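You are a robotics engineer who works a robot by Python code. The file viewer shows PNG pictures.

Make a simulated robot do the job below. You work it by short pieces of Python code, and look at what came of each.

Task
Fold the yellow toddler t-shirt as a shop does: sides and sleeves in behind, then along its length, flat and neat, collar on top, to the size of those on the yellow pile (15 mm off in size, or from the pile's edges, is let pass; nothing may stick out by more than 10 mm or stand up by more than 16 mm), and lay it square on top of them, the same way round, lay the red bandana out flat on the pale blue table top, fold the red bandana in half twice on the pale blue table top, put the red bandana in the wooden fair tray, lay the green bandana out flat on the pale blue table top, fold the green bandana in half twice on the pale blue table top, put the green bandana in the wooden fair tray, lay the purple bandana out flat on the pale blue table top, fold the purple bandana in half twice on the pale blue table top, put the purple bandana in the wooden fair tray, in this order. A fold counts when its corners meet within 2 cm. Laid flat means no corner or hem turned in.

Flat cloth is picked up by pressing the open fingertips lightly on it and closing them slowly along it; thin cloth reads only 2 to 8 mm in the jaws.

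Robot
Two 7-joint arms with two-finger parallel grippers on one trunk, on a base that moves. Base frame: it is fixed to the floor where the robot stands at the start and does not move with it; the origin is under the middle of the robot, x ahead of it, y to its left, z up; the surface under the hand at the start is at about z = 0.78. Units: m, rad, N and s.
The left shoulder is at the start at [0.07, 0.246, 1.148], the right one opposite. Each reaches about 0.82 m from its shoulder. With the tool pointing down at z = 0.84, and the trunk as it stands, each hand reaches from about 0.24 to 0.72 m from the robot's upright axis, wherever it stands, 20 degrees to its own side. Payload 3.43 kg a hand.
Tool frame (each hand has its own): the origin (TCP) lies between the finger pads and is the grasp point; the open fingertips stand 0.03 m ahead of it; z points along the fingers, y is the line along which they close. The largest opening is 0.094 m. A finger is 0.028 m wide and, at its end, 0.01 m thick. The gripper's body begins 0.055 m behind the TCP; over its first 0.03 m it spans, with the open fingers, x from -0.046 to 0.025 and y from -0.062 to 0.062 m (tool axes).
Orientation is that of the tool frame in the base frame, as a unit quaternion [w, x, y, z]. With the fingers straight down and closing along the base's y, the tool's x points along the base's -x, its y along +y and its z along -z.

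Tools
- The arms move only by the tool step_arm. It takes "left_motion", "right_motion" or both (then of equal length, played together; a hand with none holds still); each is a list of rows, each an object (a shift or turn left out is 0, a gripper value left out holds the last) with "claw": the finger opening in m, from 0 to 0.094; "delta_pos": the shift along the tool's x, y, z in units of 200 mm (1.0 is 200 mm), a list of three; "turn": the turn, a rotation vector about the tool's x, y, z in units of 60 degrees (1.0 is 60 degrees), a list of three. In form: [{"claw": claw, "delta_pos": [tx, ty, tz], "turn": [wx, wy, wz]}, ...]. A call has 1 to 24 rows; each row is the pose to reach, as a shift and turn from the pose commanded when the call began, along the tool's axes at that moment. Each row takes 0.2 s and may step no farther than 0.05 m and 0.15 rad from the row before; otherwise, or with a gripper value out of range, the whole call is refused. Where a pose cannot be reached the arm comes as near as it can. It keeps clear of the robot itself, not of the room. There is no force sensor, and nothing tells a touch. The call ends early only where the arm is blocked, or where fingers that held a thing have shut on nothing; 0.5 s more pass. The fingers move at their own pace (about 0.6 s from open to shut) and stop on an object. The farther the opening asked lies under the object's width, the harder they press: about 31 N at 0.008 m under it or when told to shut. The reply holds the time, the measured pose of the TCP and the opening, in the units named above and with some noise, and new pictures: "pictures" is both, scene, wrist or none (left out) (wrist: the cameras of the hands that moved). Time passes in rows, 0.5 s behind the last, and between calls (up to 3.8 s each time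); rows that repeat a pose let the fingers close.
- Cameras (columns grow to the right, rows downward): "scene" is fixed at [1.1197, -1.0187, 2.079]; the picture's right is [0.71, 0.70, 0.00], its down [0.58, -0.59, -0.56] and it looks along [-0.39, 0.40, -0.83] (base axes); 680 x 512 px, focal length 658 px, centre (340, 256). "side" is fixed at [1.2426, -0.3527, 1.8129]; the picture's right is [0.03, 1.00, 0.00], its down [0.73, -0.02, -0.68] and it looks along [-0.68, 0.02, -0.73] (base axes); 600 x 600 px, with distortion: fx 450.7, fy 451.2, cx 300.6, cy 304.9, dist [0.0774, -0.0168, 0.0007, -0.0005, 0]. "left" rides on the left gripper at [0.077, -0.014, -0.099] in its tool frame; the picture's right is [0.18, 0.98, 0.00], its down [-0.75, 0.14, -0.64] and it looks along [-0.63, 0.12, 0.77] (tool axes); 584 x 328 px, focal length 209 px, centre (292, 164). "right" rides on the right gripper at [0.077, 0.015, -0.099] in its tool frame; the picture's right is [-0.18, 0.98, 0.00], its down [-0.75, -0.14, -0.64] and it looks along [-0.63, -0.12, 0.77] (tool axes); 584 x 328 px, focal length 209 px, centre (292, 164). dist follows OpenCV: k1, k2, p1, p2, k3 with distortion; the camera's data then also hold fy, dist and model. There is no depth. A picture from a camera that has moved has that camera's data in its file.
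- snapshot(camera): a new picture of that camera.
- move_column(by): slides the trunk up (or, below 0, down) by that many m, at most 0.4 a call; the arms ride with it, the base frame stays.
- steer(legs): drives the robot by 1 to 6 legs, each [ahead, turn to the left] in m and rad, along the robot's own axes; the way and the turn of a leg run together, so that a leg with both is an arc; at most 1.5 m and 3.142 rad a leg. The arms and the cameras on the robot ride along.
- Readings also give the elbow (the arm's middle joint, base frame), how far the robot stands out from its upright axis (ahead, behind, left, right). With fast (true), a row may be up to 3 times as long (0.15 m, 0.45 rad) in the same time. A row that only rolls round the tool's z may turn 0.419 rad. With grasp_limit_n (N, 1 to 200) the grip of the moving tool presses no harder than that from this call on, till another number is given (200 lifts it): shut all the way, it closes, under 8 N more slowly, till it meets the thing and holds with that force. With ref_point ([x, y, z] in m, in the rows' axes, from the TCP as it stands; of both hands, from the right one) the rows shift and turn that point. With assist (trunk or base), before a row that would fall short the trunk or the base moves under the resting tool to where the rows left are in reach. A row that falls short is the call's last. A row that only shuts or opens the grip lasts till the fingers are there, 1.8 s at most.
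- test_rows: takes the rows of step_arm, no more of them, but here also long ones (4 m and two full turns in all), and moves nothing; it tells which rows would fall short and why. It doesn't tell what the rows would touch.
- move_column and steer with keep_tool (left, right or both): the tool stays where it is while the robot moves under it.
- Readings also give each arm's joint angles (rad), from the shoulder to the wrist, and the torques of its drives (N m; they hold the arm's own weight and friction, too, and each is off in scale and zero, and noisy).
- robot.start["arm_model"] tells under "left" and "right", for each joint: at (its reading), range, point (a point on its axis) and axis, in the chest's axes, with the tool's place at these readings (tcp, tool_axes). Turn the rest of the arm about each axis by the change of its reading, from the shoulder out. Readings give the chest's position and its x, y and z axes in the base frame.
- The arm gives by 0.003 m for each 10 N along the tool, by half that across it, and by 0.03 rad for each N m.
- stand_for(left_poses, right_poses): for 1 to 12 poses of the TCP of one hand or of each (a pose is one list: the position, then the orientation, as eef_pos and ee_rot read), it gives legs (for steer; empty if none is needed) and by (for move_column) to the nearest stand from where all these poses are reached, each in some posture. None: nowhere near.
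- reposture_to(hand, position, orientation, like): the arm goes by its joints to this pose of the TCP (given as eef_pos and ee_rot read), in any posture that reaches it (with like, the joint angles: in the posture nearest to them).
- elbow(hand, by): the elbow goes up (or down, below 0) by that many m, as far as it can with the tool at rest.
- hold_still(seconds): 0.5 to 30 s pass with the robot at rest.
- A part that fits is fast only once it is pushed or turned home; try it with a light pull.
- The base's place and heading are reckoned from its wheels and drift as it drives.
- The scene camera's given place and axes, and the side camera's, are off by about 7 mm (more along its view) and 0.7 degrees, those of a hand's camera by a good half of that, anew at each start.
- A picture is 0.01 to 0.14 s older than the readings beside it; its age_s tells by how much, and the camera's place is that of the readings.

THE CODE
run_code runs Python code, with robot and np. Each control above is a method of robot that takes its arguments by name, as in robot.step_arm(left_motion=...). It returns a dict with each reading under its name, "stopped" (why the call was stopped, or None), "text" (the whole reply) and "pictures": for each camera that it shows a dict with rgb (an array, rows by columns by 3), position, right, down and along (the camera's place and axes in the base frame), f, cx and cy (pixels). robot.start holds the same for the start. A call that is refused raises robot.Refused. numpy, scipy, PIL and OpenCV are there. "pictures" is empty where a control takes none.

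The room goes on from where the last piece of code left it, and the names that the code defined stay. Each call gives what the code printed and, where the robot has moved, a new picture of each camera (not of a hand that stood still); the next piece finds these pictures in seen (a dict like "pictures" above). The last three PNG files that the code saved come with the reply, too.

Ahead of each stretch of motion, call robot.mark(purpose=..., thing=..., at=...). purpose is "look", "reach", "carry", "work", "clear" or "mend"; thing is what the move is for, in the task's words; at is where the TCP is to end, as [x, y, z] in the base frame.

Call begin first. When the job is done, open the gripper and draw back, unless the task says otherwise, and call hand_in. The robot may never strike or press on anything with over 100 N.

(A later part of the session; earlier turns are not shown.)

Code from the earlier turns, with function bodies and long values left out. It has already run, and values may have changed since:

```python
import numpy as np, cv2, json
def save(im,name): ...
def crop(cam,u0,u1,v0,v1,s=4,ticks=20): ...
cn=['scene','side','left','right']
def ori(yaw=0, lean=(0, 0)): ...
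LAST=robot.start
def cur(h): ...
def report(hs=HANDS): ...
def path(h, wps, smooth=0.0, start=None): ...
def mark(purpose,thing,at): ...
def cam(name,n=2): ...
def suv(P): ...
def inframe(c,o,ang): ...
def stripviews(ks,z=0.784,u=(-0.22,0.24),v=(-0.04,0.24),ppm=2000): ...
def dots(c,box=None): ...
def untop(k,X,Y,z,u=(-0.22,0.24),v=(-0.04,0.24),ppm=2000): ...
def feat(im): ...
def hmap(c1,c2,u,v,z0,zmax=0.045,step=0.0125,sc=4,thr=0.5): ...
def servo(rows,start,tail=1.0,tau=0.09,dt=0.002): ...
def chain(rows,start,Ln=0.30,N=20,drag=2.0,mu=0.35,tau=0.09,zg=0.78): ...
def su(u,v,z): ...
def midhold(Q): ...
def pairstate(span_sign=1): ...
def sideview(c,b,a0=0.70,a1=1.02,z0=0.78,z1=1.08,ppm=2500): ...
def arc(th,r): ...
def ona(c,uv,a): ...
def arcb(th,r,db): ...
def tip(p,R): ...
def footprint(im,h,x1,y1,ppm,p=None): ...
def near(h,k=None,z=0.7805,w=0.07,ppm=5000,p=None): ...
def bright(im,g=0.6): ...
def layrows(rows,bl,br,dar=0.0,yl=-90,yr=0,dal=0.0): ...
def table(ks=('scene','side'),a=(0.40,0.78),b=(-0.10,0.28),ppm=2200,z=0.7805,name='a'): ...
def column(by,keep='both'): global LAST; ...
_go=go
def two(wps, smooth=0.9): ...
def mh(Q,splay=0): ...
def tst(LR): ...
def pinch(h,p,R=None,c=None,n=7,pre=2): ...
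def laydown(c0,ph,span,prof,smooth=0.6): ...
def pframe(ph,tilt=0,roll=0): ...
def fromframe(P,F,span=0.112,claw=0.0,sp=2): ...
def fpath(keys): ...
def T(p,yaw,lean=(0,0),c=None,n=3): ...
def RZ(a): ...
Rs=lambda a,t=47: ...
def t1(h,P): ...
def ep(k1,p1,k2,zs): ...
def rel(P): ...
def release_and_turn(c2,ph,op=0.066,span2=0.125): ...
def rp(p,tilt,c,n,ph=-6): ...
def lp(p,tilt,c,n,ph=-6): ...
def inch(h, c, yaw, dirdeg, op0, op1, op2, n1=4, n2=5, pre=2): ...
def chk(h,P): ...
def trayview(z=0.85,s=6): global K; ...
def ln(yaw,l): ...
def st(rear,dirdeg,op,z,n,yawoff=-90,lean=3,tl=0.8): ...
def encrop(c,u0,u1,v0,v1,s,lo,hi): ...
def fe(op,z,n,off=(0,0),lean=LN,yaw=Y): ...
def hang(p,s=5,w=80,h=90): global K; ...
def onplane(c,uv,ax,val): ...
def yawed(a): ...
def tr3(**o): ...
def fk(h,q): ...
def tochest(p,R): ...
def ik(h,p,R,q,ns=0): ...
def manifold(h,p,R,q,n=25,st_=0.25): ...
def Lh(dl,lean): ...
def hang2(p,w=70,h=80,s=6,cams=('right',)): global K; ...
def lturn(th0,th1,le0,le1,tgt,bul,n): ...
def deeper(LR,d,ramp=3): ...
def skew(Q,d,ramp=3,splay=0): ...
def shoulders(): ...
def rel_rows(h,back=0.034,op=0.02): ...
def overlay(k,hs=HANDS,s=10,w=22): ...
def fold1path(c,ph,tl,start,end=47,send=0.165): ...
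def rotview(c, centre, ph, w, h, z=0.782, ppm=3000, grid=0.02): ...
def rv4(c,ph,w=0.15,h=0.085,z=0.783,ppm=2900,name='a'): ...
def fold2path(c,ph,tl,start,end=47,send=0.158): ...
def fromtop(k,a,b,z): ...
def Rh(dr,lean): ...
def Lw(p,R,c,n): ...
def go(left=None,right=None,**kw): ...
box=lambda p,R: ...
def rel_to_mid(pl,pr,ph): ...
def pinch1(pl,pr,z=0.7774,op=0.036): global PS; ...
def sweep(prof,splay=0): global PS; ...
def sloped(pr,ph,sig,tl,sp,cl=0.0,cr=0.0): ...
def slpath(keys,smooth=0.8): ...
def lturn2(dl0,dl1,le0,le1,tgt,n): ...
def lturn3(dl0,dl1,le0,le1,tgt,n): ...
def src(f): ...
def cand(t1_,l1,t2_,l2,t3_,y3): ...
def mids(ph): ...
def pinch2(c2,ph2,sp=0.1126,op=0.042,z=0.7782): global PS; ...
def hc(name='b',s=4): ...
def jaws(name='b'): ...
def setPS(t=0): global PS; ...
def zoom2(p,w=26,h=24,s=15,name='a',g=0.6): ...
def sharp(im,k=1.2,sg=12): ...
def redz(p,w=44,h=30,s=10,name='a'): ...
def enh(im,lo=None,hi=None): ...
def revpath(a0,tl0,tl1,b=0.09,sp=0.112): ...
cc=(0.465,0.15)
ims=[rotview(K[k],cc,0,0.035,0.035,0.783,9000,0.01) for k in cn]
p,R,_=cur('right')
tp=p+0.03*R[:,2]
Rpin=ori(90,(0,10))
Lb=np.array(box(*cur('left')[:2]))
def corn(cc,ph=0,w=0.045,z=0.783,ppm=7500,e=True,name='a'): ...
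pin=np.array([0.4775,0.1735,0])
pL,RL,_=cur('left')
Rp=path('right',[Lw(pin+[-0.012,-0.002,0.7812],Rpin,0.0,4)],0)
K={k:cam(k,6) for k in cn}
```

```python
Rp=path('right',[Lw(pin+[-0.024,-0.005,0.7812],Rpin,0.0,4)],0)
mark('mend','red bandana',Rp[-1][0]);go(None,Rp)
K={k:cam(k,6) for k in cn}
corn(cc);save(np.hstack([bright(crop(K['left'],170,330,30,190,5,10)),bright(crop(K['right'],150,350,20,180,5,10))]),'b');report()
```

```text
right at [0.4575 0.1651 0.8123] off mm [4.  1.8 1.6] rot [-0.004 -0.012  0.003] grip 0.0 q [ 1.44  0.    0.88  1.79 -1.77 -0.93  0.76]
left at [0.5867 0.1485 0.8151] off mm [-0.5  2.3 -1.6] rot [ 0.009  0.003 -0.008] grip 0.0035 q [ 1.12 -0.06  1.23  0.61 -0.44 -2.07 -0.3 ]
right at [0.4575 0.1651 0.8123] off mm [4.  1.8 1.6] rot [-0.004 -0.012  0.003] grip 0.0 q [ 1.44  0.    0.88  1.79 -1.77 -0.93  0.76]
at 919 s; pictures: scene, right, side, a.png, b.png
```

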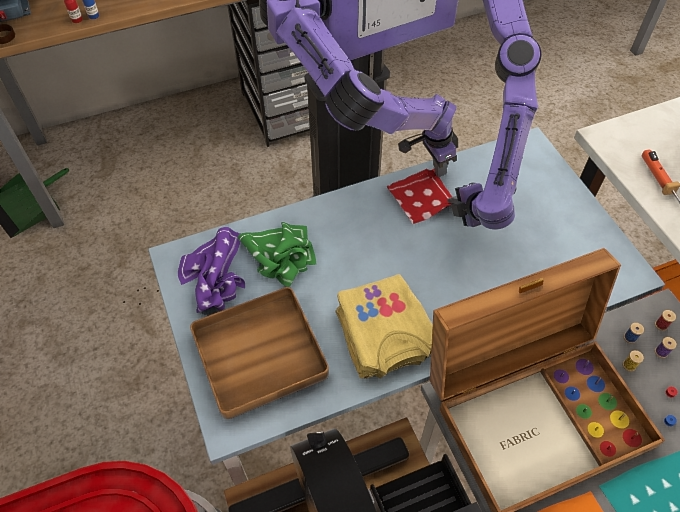

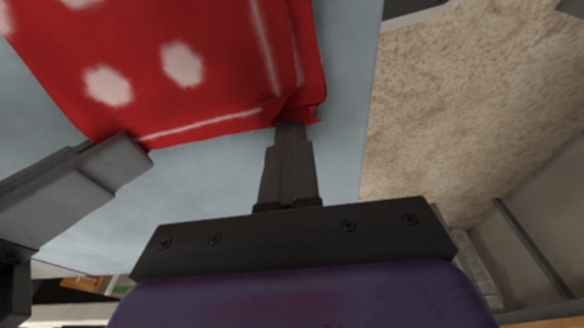

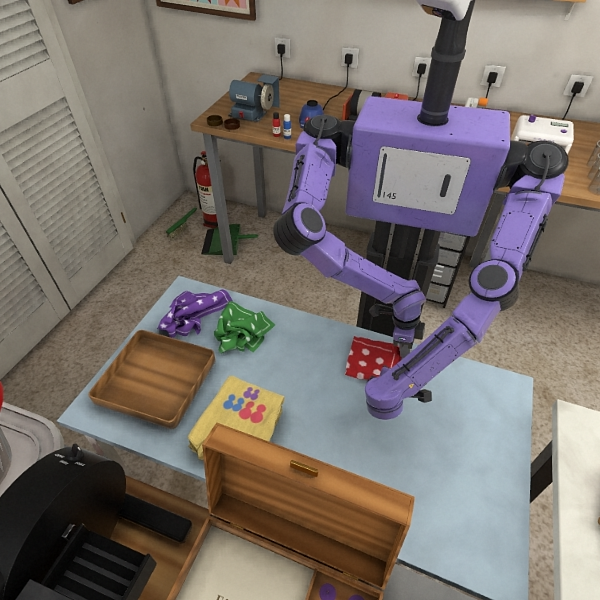

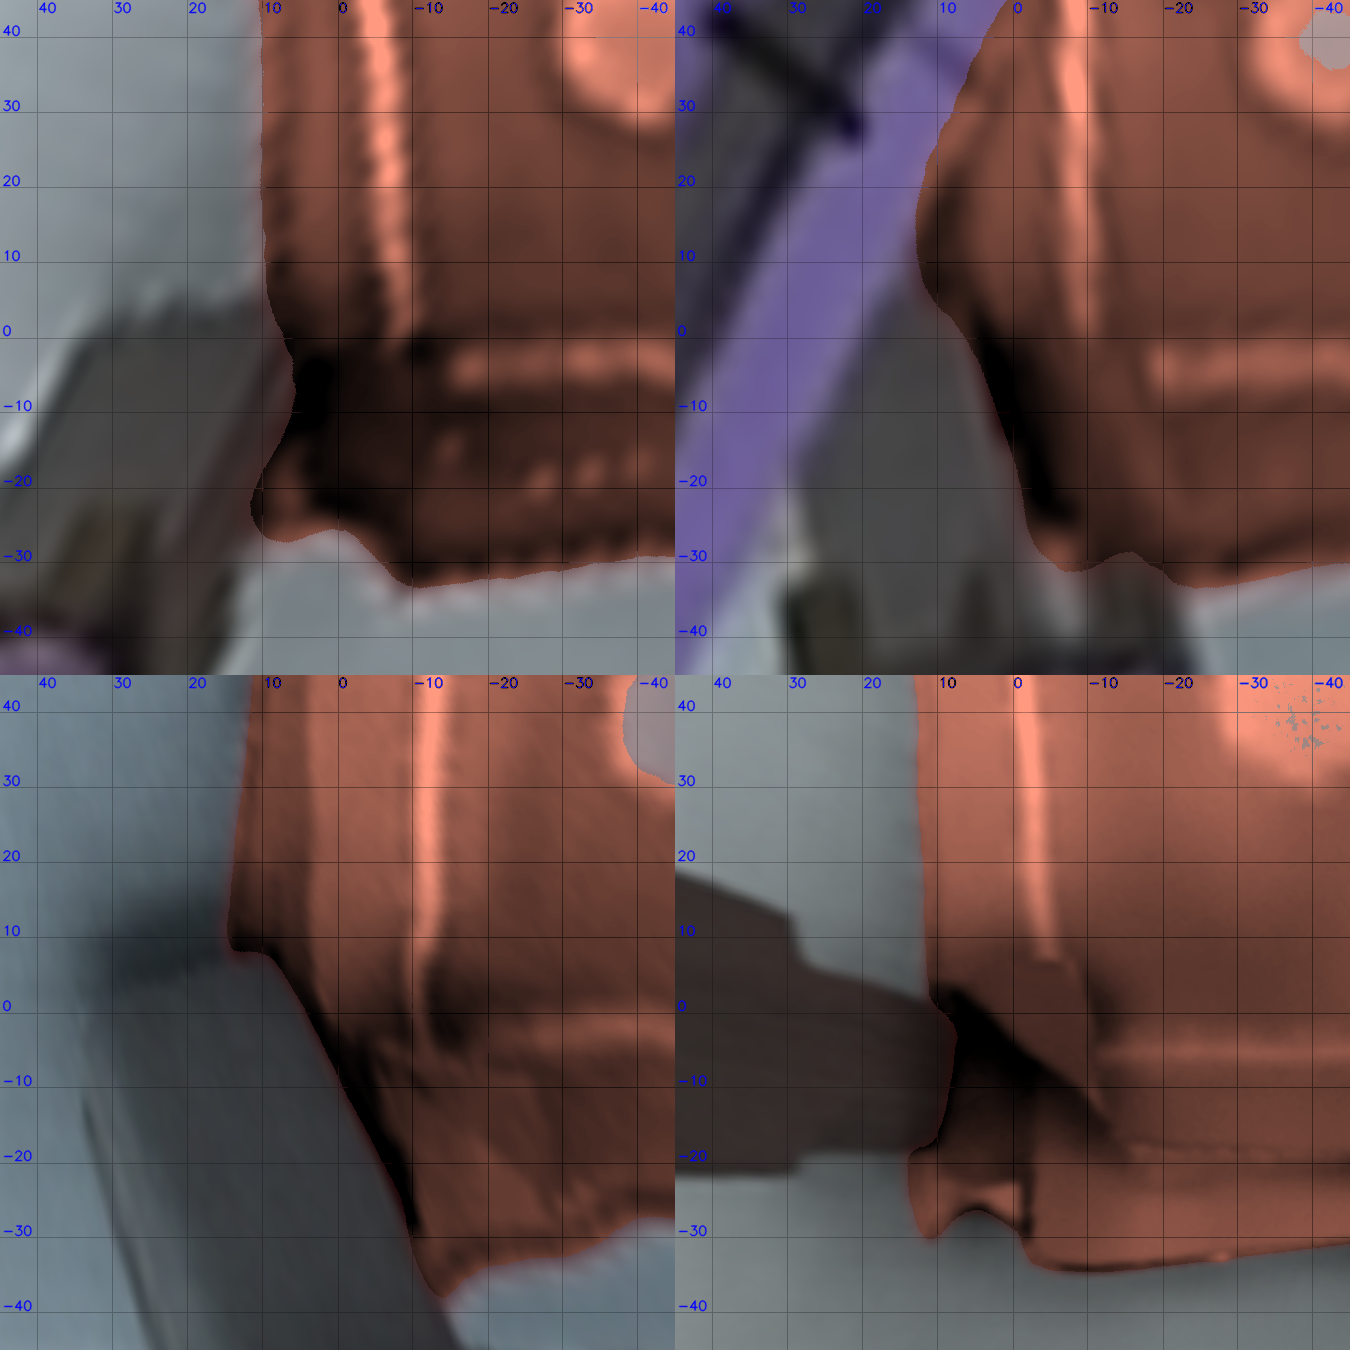

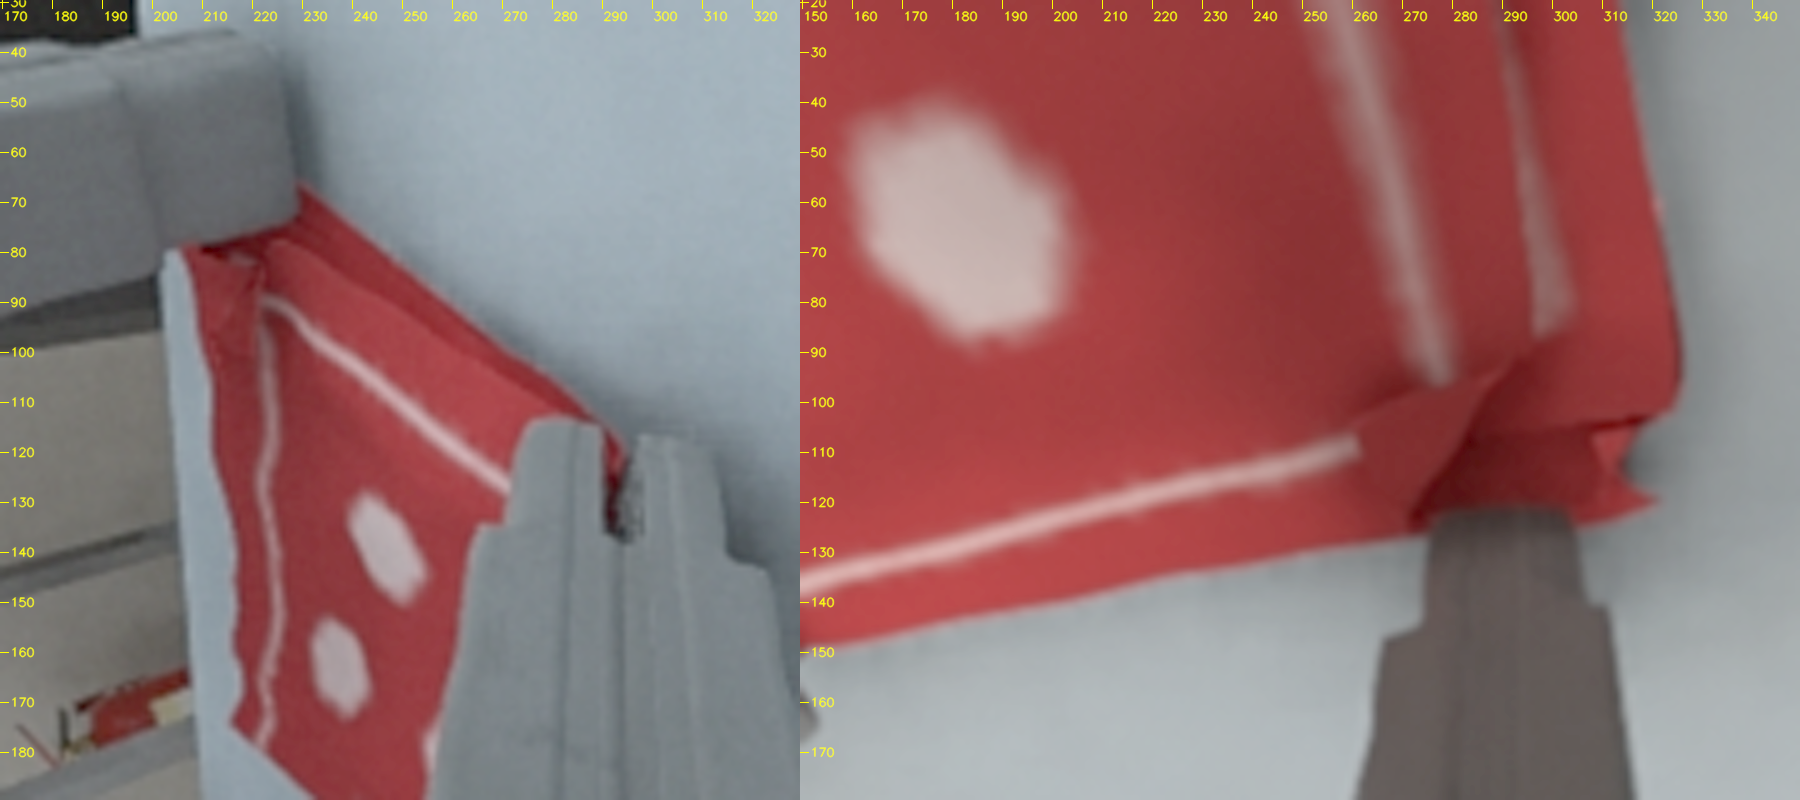

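```python
hk=np.array([0.465-0.006,0.15-0.006,0])
Rh_=ori(135,(0,0))
Rp=path('right',[Lw(pin+[-0.0225,-0.009,0.7812],Rpin,0.0,2),Lw(pin+[-0.02,-0.009,0.79],Rpin,0.0,2),Lw(pin+[-0.02,-0.006,0.812],ori(100,(0,7)),0.008,2),Lw(hk+[0,0,0.815],Rh_,0.024,5)],0)
mark('mend','red bandana',Rp[-1][0]);go(None,Rp)
K={k:cam(k,6) for k in cn};cc=(0.455,0.15)
corn(cc);save(np.hstack([bright(crop(K['left'],170,330,30,190,5,10)),bright(crop(K['right'],190,390,20,180,5,10))]),'b');report();print(np.round(Rh_,2))
```

```text
right at [0.4591 0.1451 0.8418] off mm [ 0.1  1.1 -3.2] rot [-0.001 -0.004  0.004] grip 0.0241 q [ 1.56 -0.05  0.89  1.83 -1.49 -1.08 -0.04]
left at [0.5882 0.1484 0.8155] off mm [ 1.   2.1 -1.2] rot [ 0.007 -0.001 -0.005] grip 0.0029 q [ 1.12 -0.06  1.23  0.61 -0.44 -2.06 -0.3 ]
right at [0.4591 0.1451 0.8418] off mm [ 0.1  1.1 -3.2] rot [-0.001 -0.004  0.004] grip 0.0241 q [ 1.56 -0.05  0.89  1.83 -1.49 -1.08 -0.04]
[[ 0.71 -0.71  0.  ]
 [-0.71 -0.71  0.  ]
 [ 0.    0.   -1.  ]]
at 922 s; pictures: scene, right, side, a.png, b.png
```

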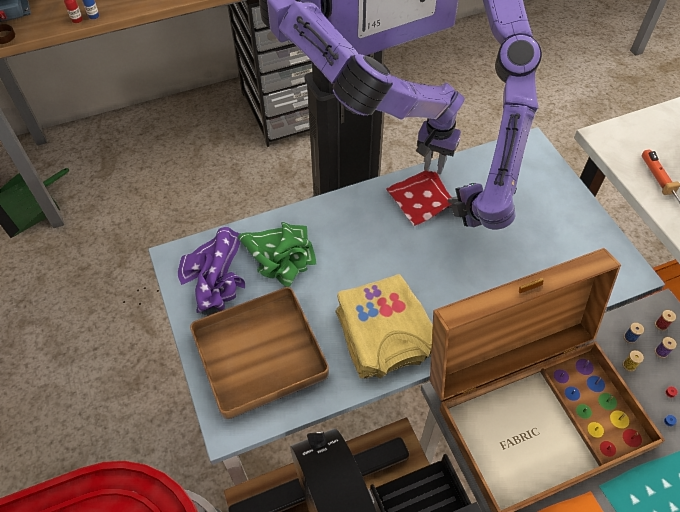

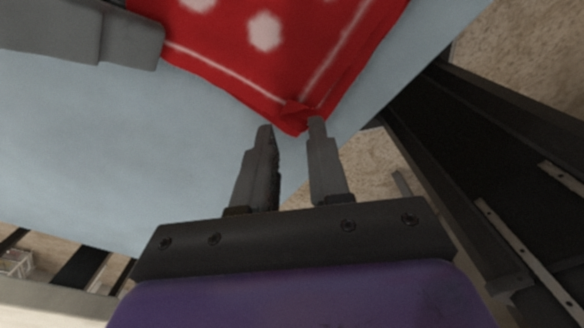

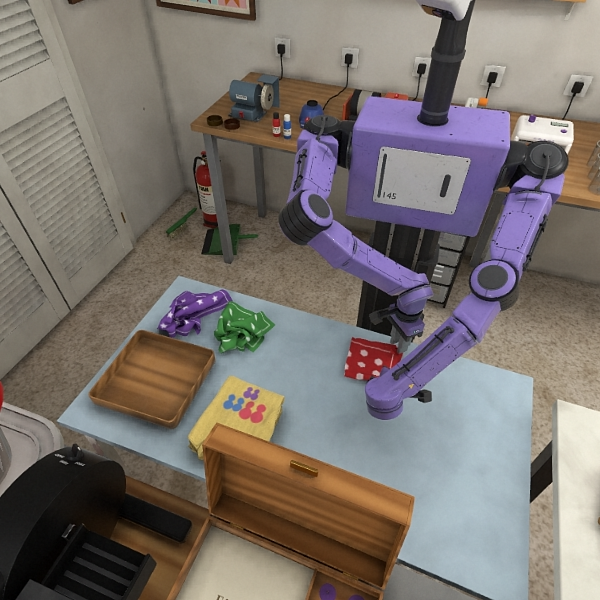

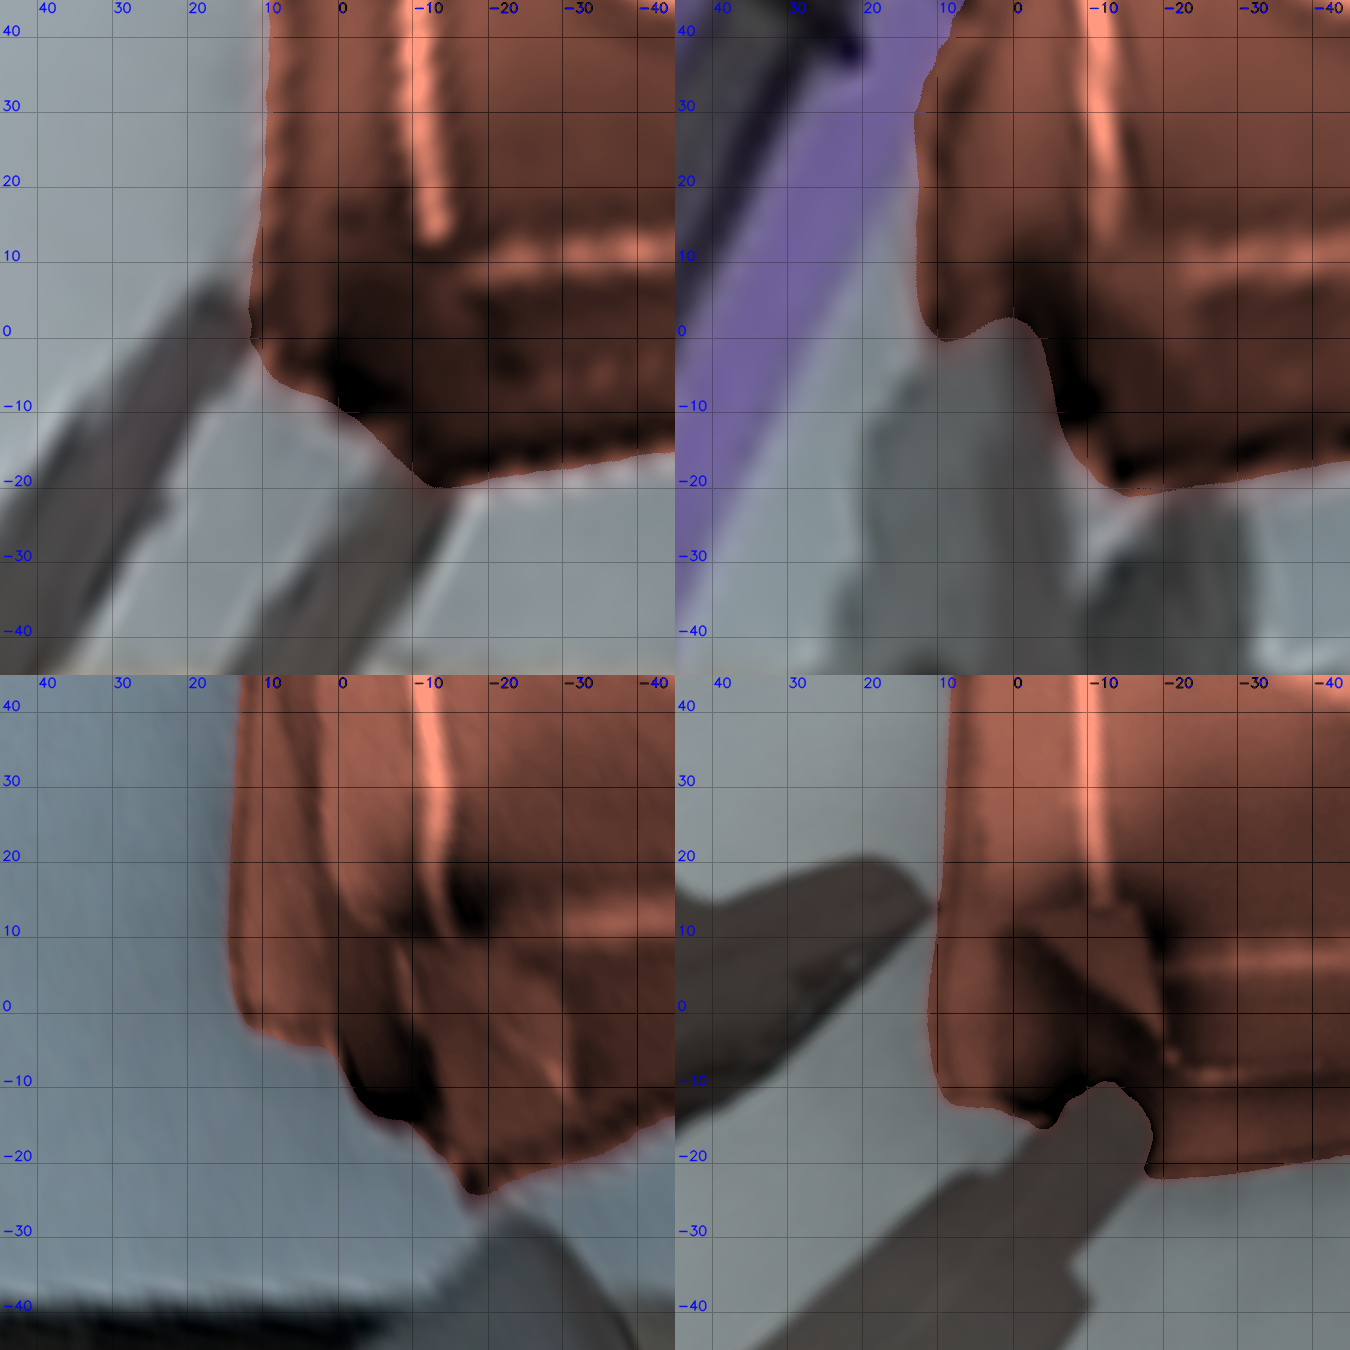

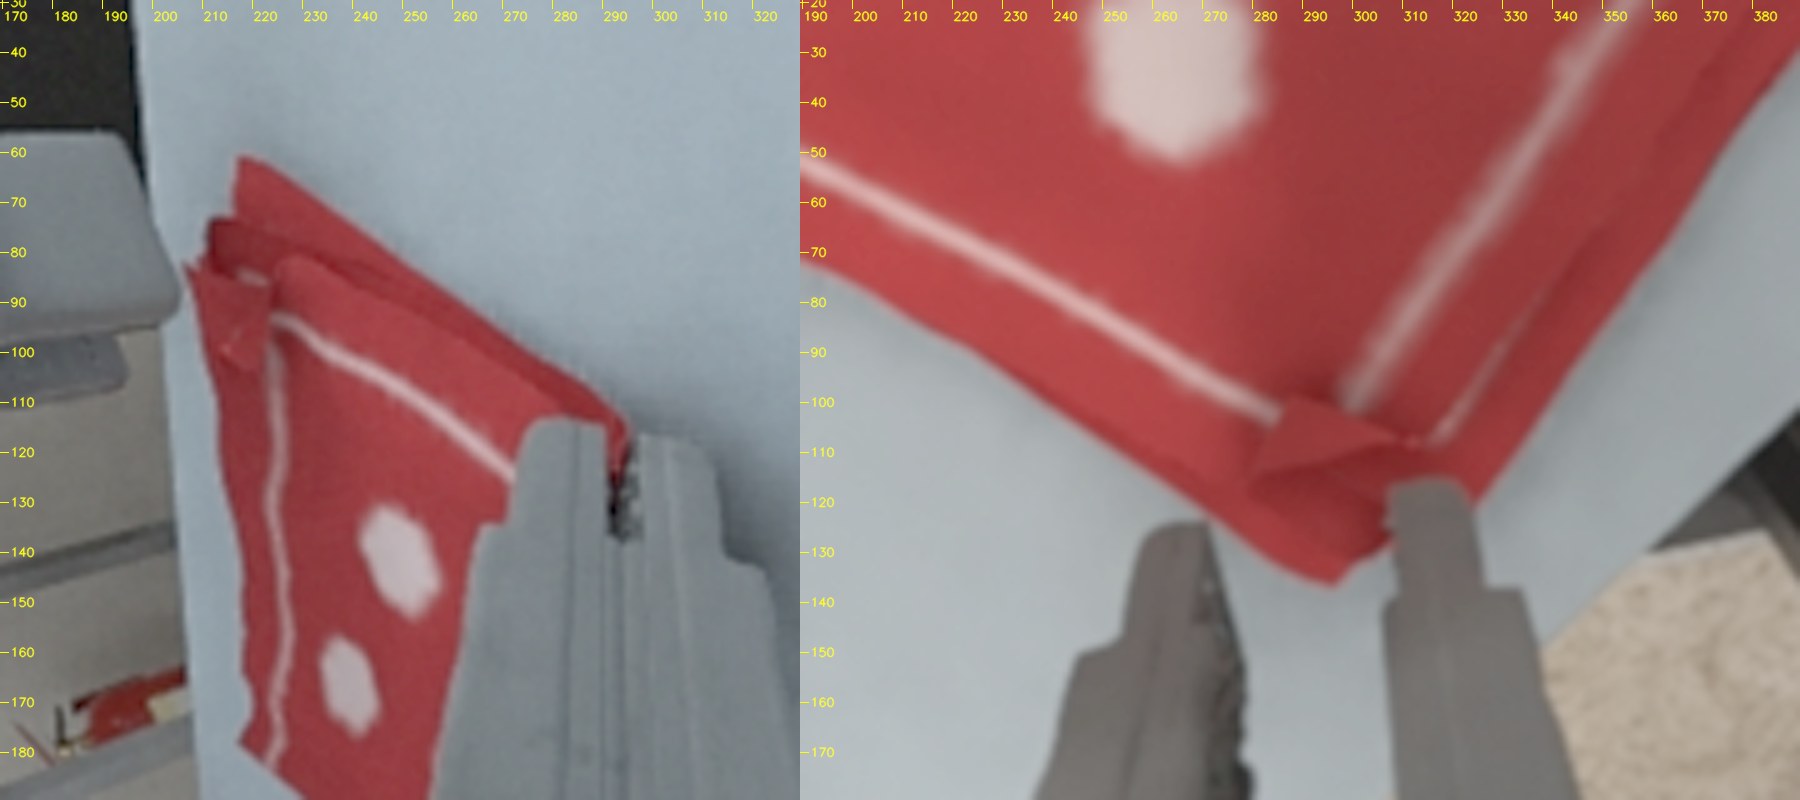

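```python
K={k:cam(k,10) for k in cn}
save(np.hstack([enh(crop(K['left'],200,245,70,115,18,5)),enh(crop(K['right'],272,322,85,130,18,5))]),'b')
tr3(left=(225.5,85),right=(279,116));tr3(left=(221,103.5),right=(287,99));tr3(left=(214,103),right=(315,108));tr3(left=(217.5,60.5),right=(296,137))
```

```text
[0.4691 0.1471 0.7854] [(-1.6, -2.0), (-0.2, -2.8)] {'scene': (434.5, 177.0), 'side': (396.5, 354.4)}
[0.4725 0.1301 0.7919] [(-0.9, -1.1), (-0.2, -1.9)] {'scene': (429.5, 178.2), 'side': (390.5, 352.1)}
[0.4519 0.1228 0.7895] [(-2.3, -2.6), (-0.3, -4.4)] {'scene': (423.3, 174.0), 'side': (389.5, 346.3)}
[0.4424 0.1602 0.7772] [(-1.0, -1.1), (-0.0, -1.4)] {'scene': (434.0, 170.6), 'side': (402.7, 350.4)}
at 922 s; pictures: b.png
```

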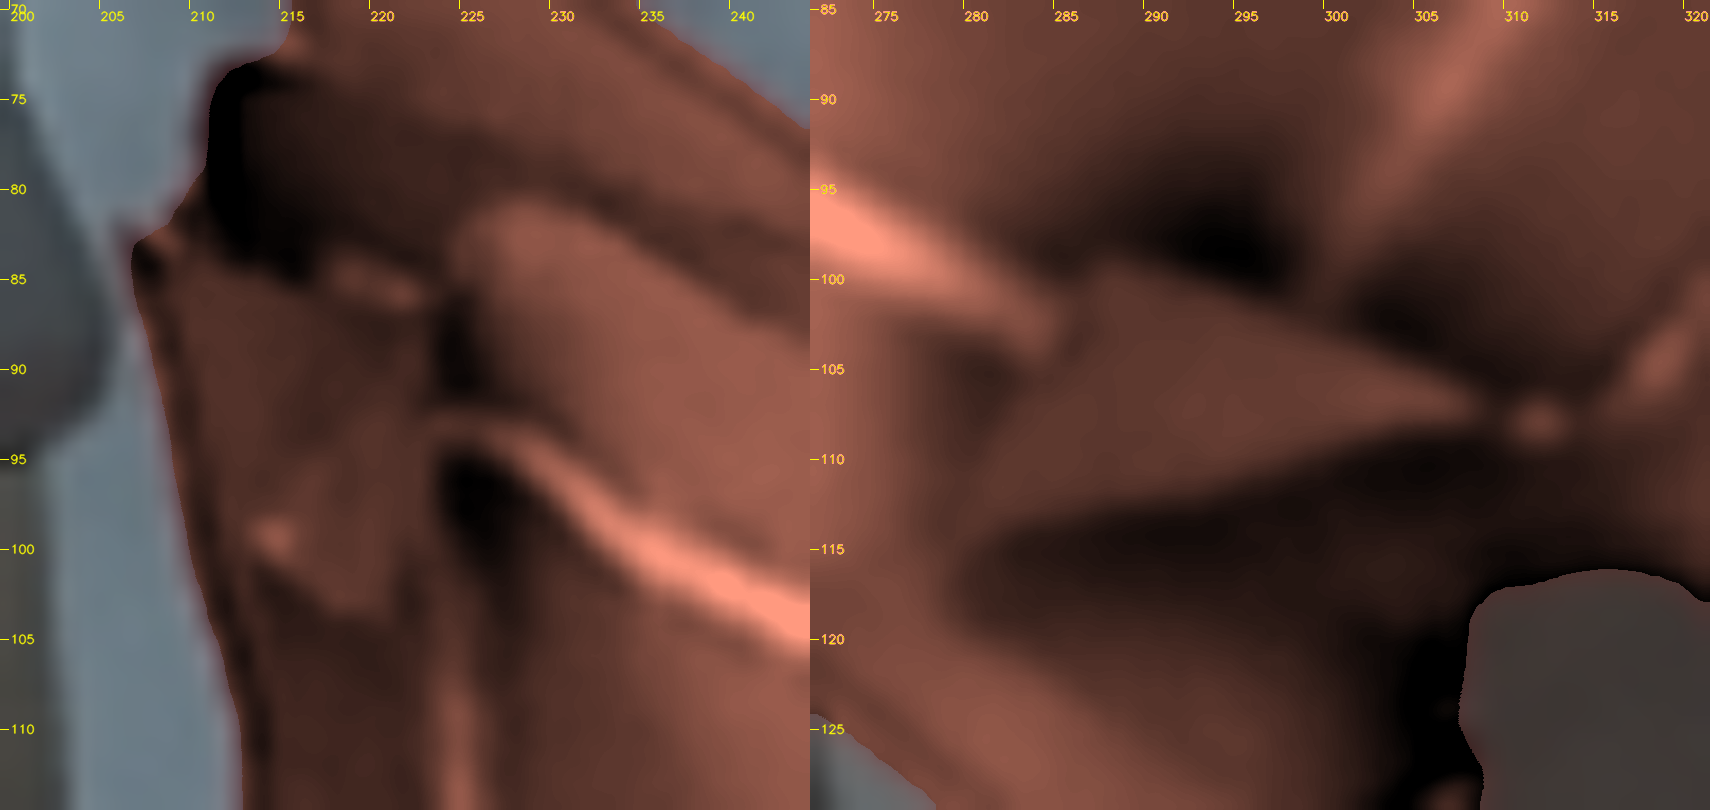

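```python
p,R,_=cur('left');tp=p+0.03*R[:,2]
Lp=path('left',[(p+[0,0,0.0015],R,0.02,3),Lw(tp+[0.022,0.004,0.008],ori(-90,(-42,0)),0.02,3),T((0.575,0.20,0.85),-84,(-26,-2),0.02,4),T((0.50,0.29,0.865),-40,(-6,-6),0.02,8)],0.6)
hb=np.array([0.4585,0.1375-0.001,0]);din=np.array([1,-1,0])/np.sqrt(2);R45=ori(45,(0,0))
op=0.024;ctr=hb+din*(op/2-0.004)
Rp=path('right',[(None,None,0.024,5),Lw(ctr+[0,0,0.812],R45,op,12),Lw(ctr+[0,0,0.7905],R45,op,3)],0)
mark('mend','red bandana',Rp[-1][0]);go(Lp,Rp,grasp_limit_n=200)
K={k:cam(k,6) for k in cn}
save(np.hstack([bright(crop(K['left'],190,390,20,180,5,10)),enh(crop(K['right'],250,330,85,149,12,10))[:800]]) if False else bright(crop(K['right'],230,350,70,160,10,10)),'b');corn(cc)
```

```text
left at [0.5048 0.2955 0.8945] off mm [ 1.6  2.4 -0.2] rot [ 0.007  0.001 -0.006] grip 0.0203 q [ 1.52  1.02  1.04  2.16 -1.42 -1.27  0.73]
right at [0.464  0.1318 0.8174] off mm [-0.1  1.  -3.1] rot [-0.004 -0.001  0.005] grip 0.0241 q [ 1.54 -0.06  0.82  1.79 -1.53 -1.    1.5 ]
at 927 s; pictures: scene, right, left, side, b.png, a.png
```

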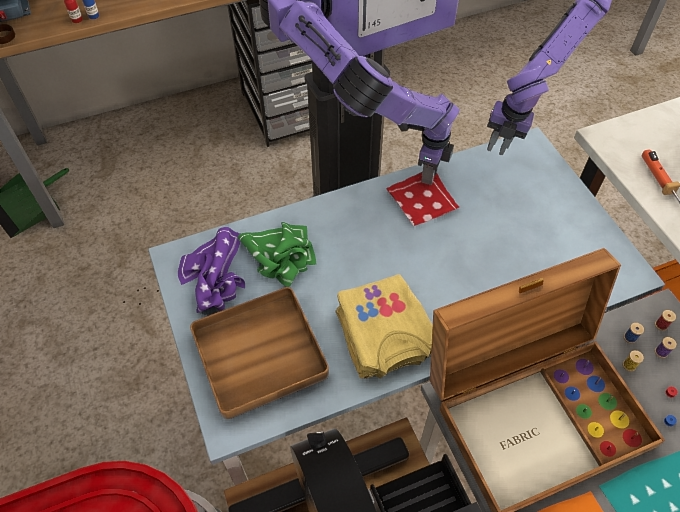

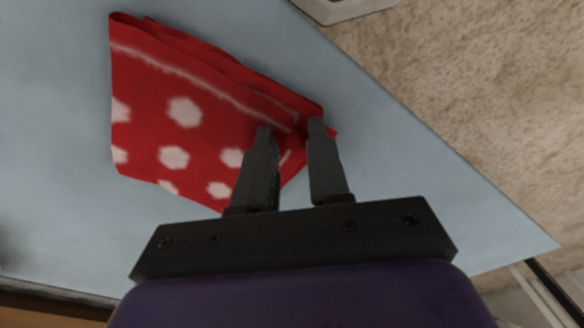

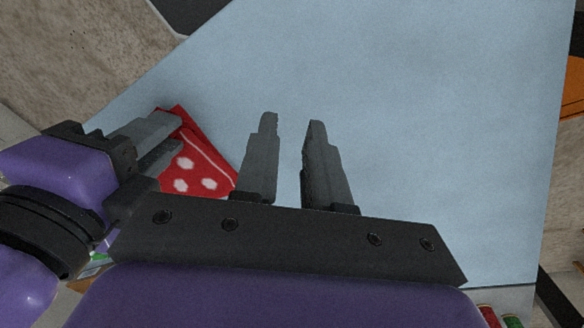

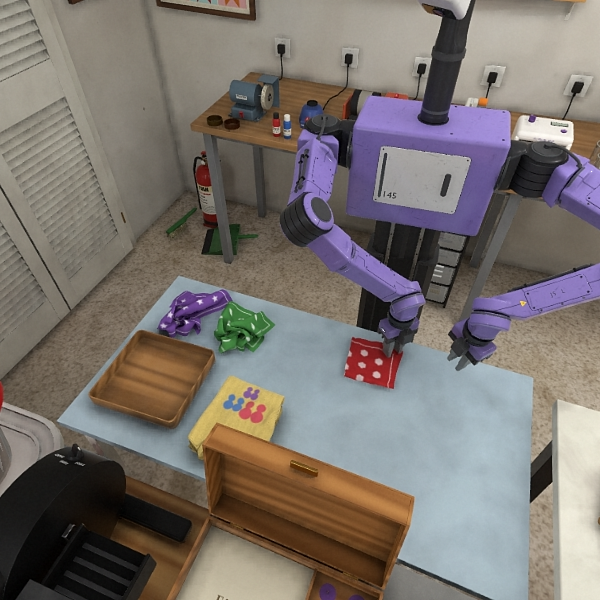

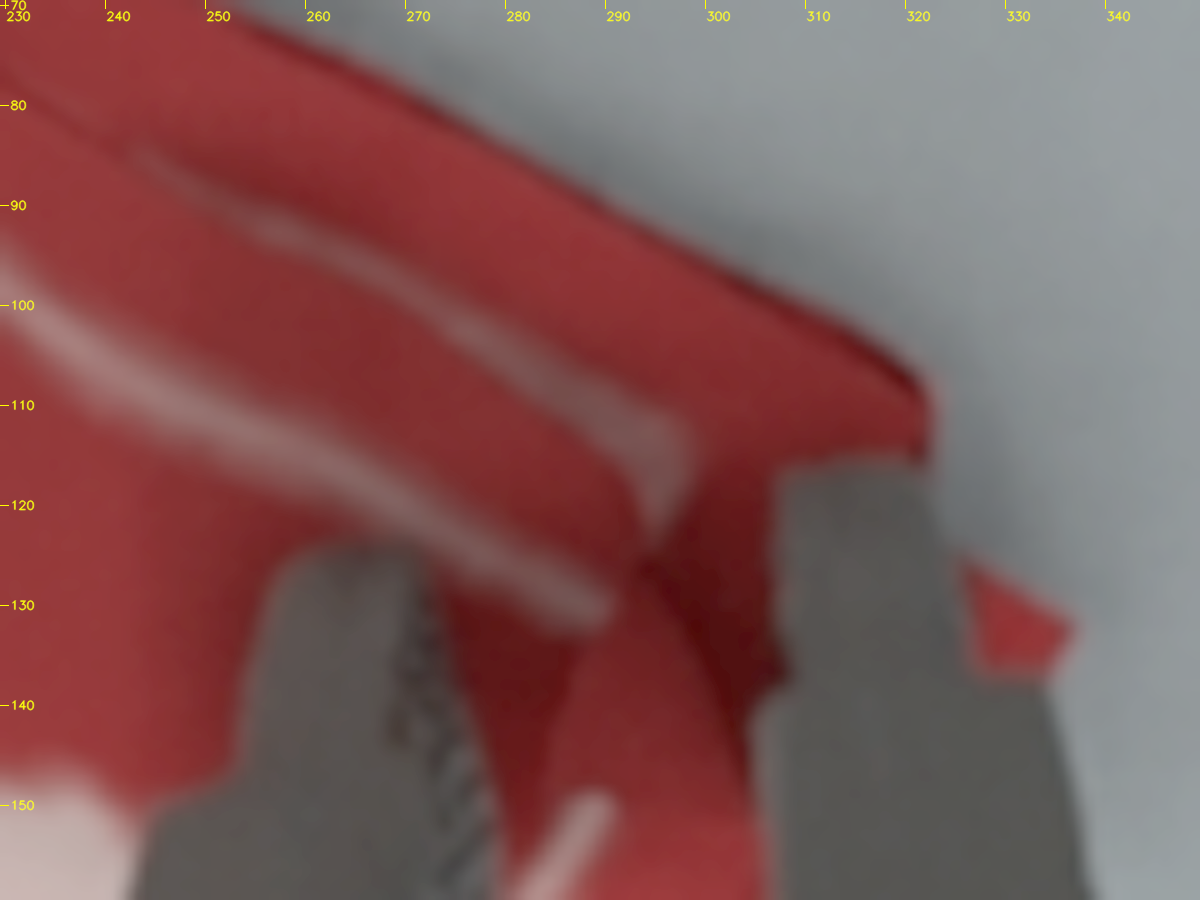

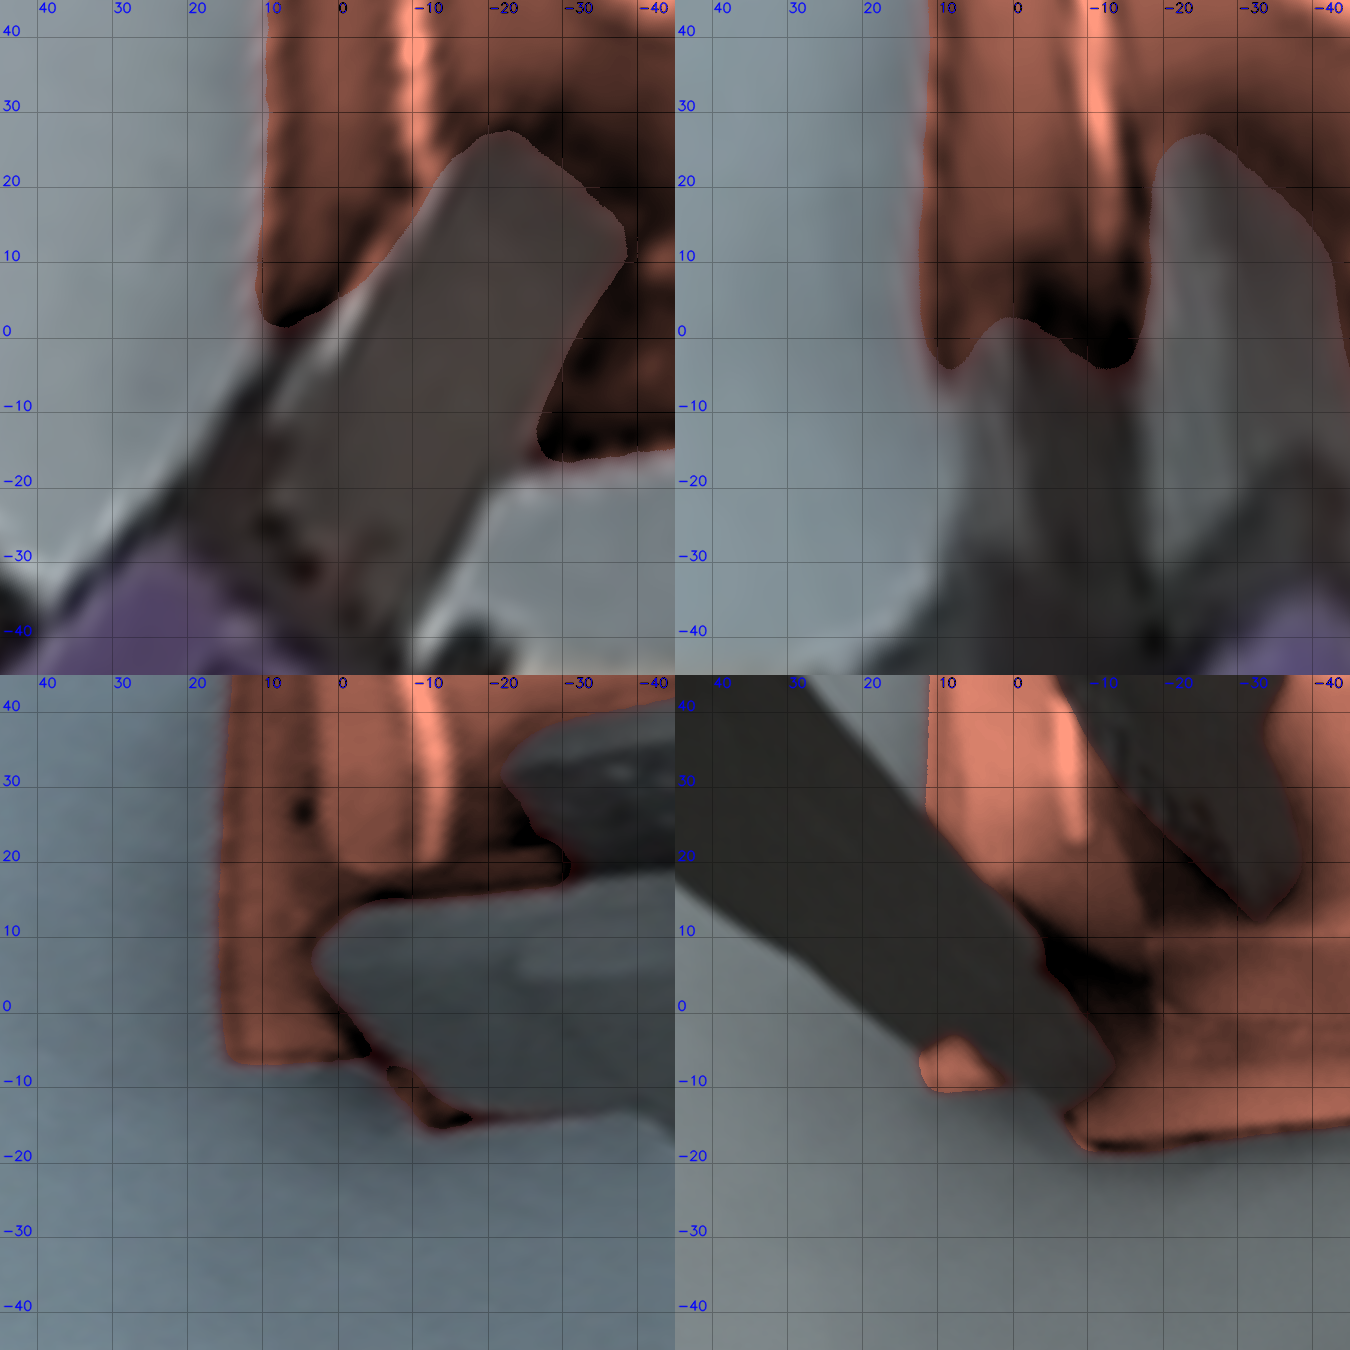

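```python
e0=hb-0.001*din
Rp=path('right',[Lw(e0+[0,0,0.7905],R45,0.0,7),(None,None,0.0,1)],0)
mark('mend','red bandana',Rp[-1][0]);go(None,Rp)
print(LAST['right_grip_width'])
if LAST['right_grip_width']>0.0008:
    e1=e0+np.array([-0.011,-0.007,0])
    Rp=path('right',[Lw(e0+[0,0,0.7925],R45,0.0,1),Lw(e1+[0,0,0.7925],R45,0.0,4)],0);go(None,Rp)
K={k:cam(k,6) for k in cn}
save(bright(crop(K['right'],200,380,50,170,7,10)),'b');corn(cc)
```

```text
right at [0.4585 0.1375 0.817 ] off mm [ 0.7  0.3 -3.5] rot [-0.007 -0.     0.005] grip 0.0017 q [ 1.54 -0.08  0.82  1.78 -1.53 -1.    1.51]
0.0017
right at [0.4474 0.1315 0.8193] off mm [ 0.6  1.3 -3.2] rot [-0.006  0.001  0.005] grip 0.0017 q [ 1.56 -0.08  0.81  1.83 -1.56 -1.    1.56]
at 930 s; pictures: scene, right, side, b.png, a.png
```

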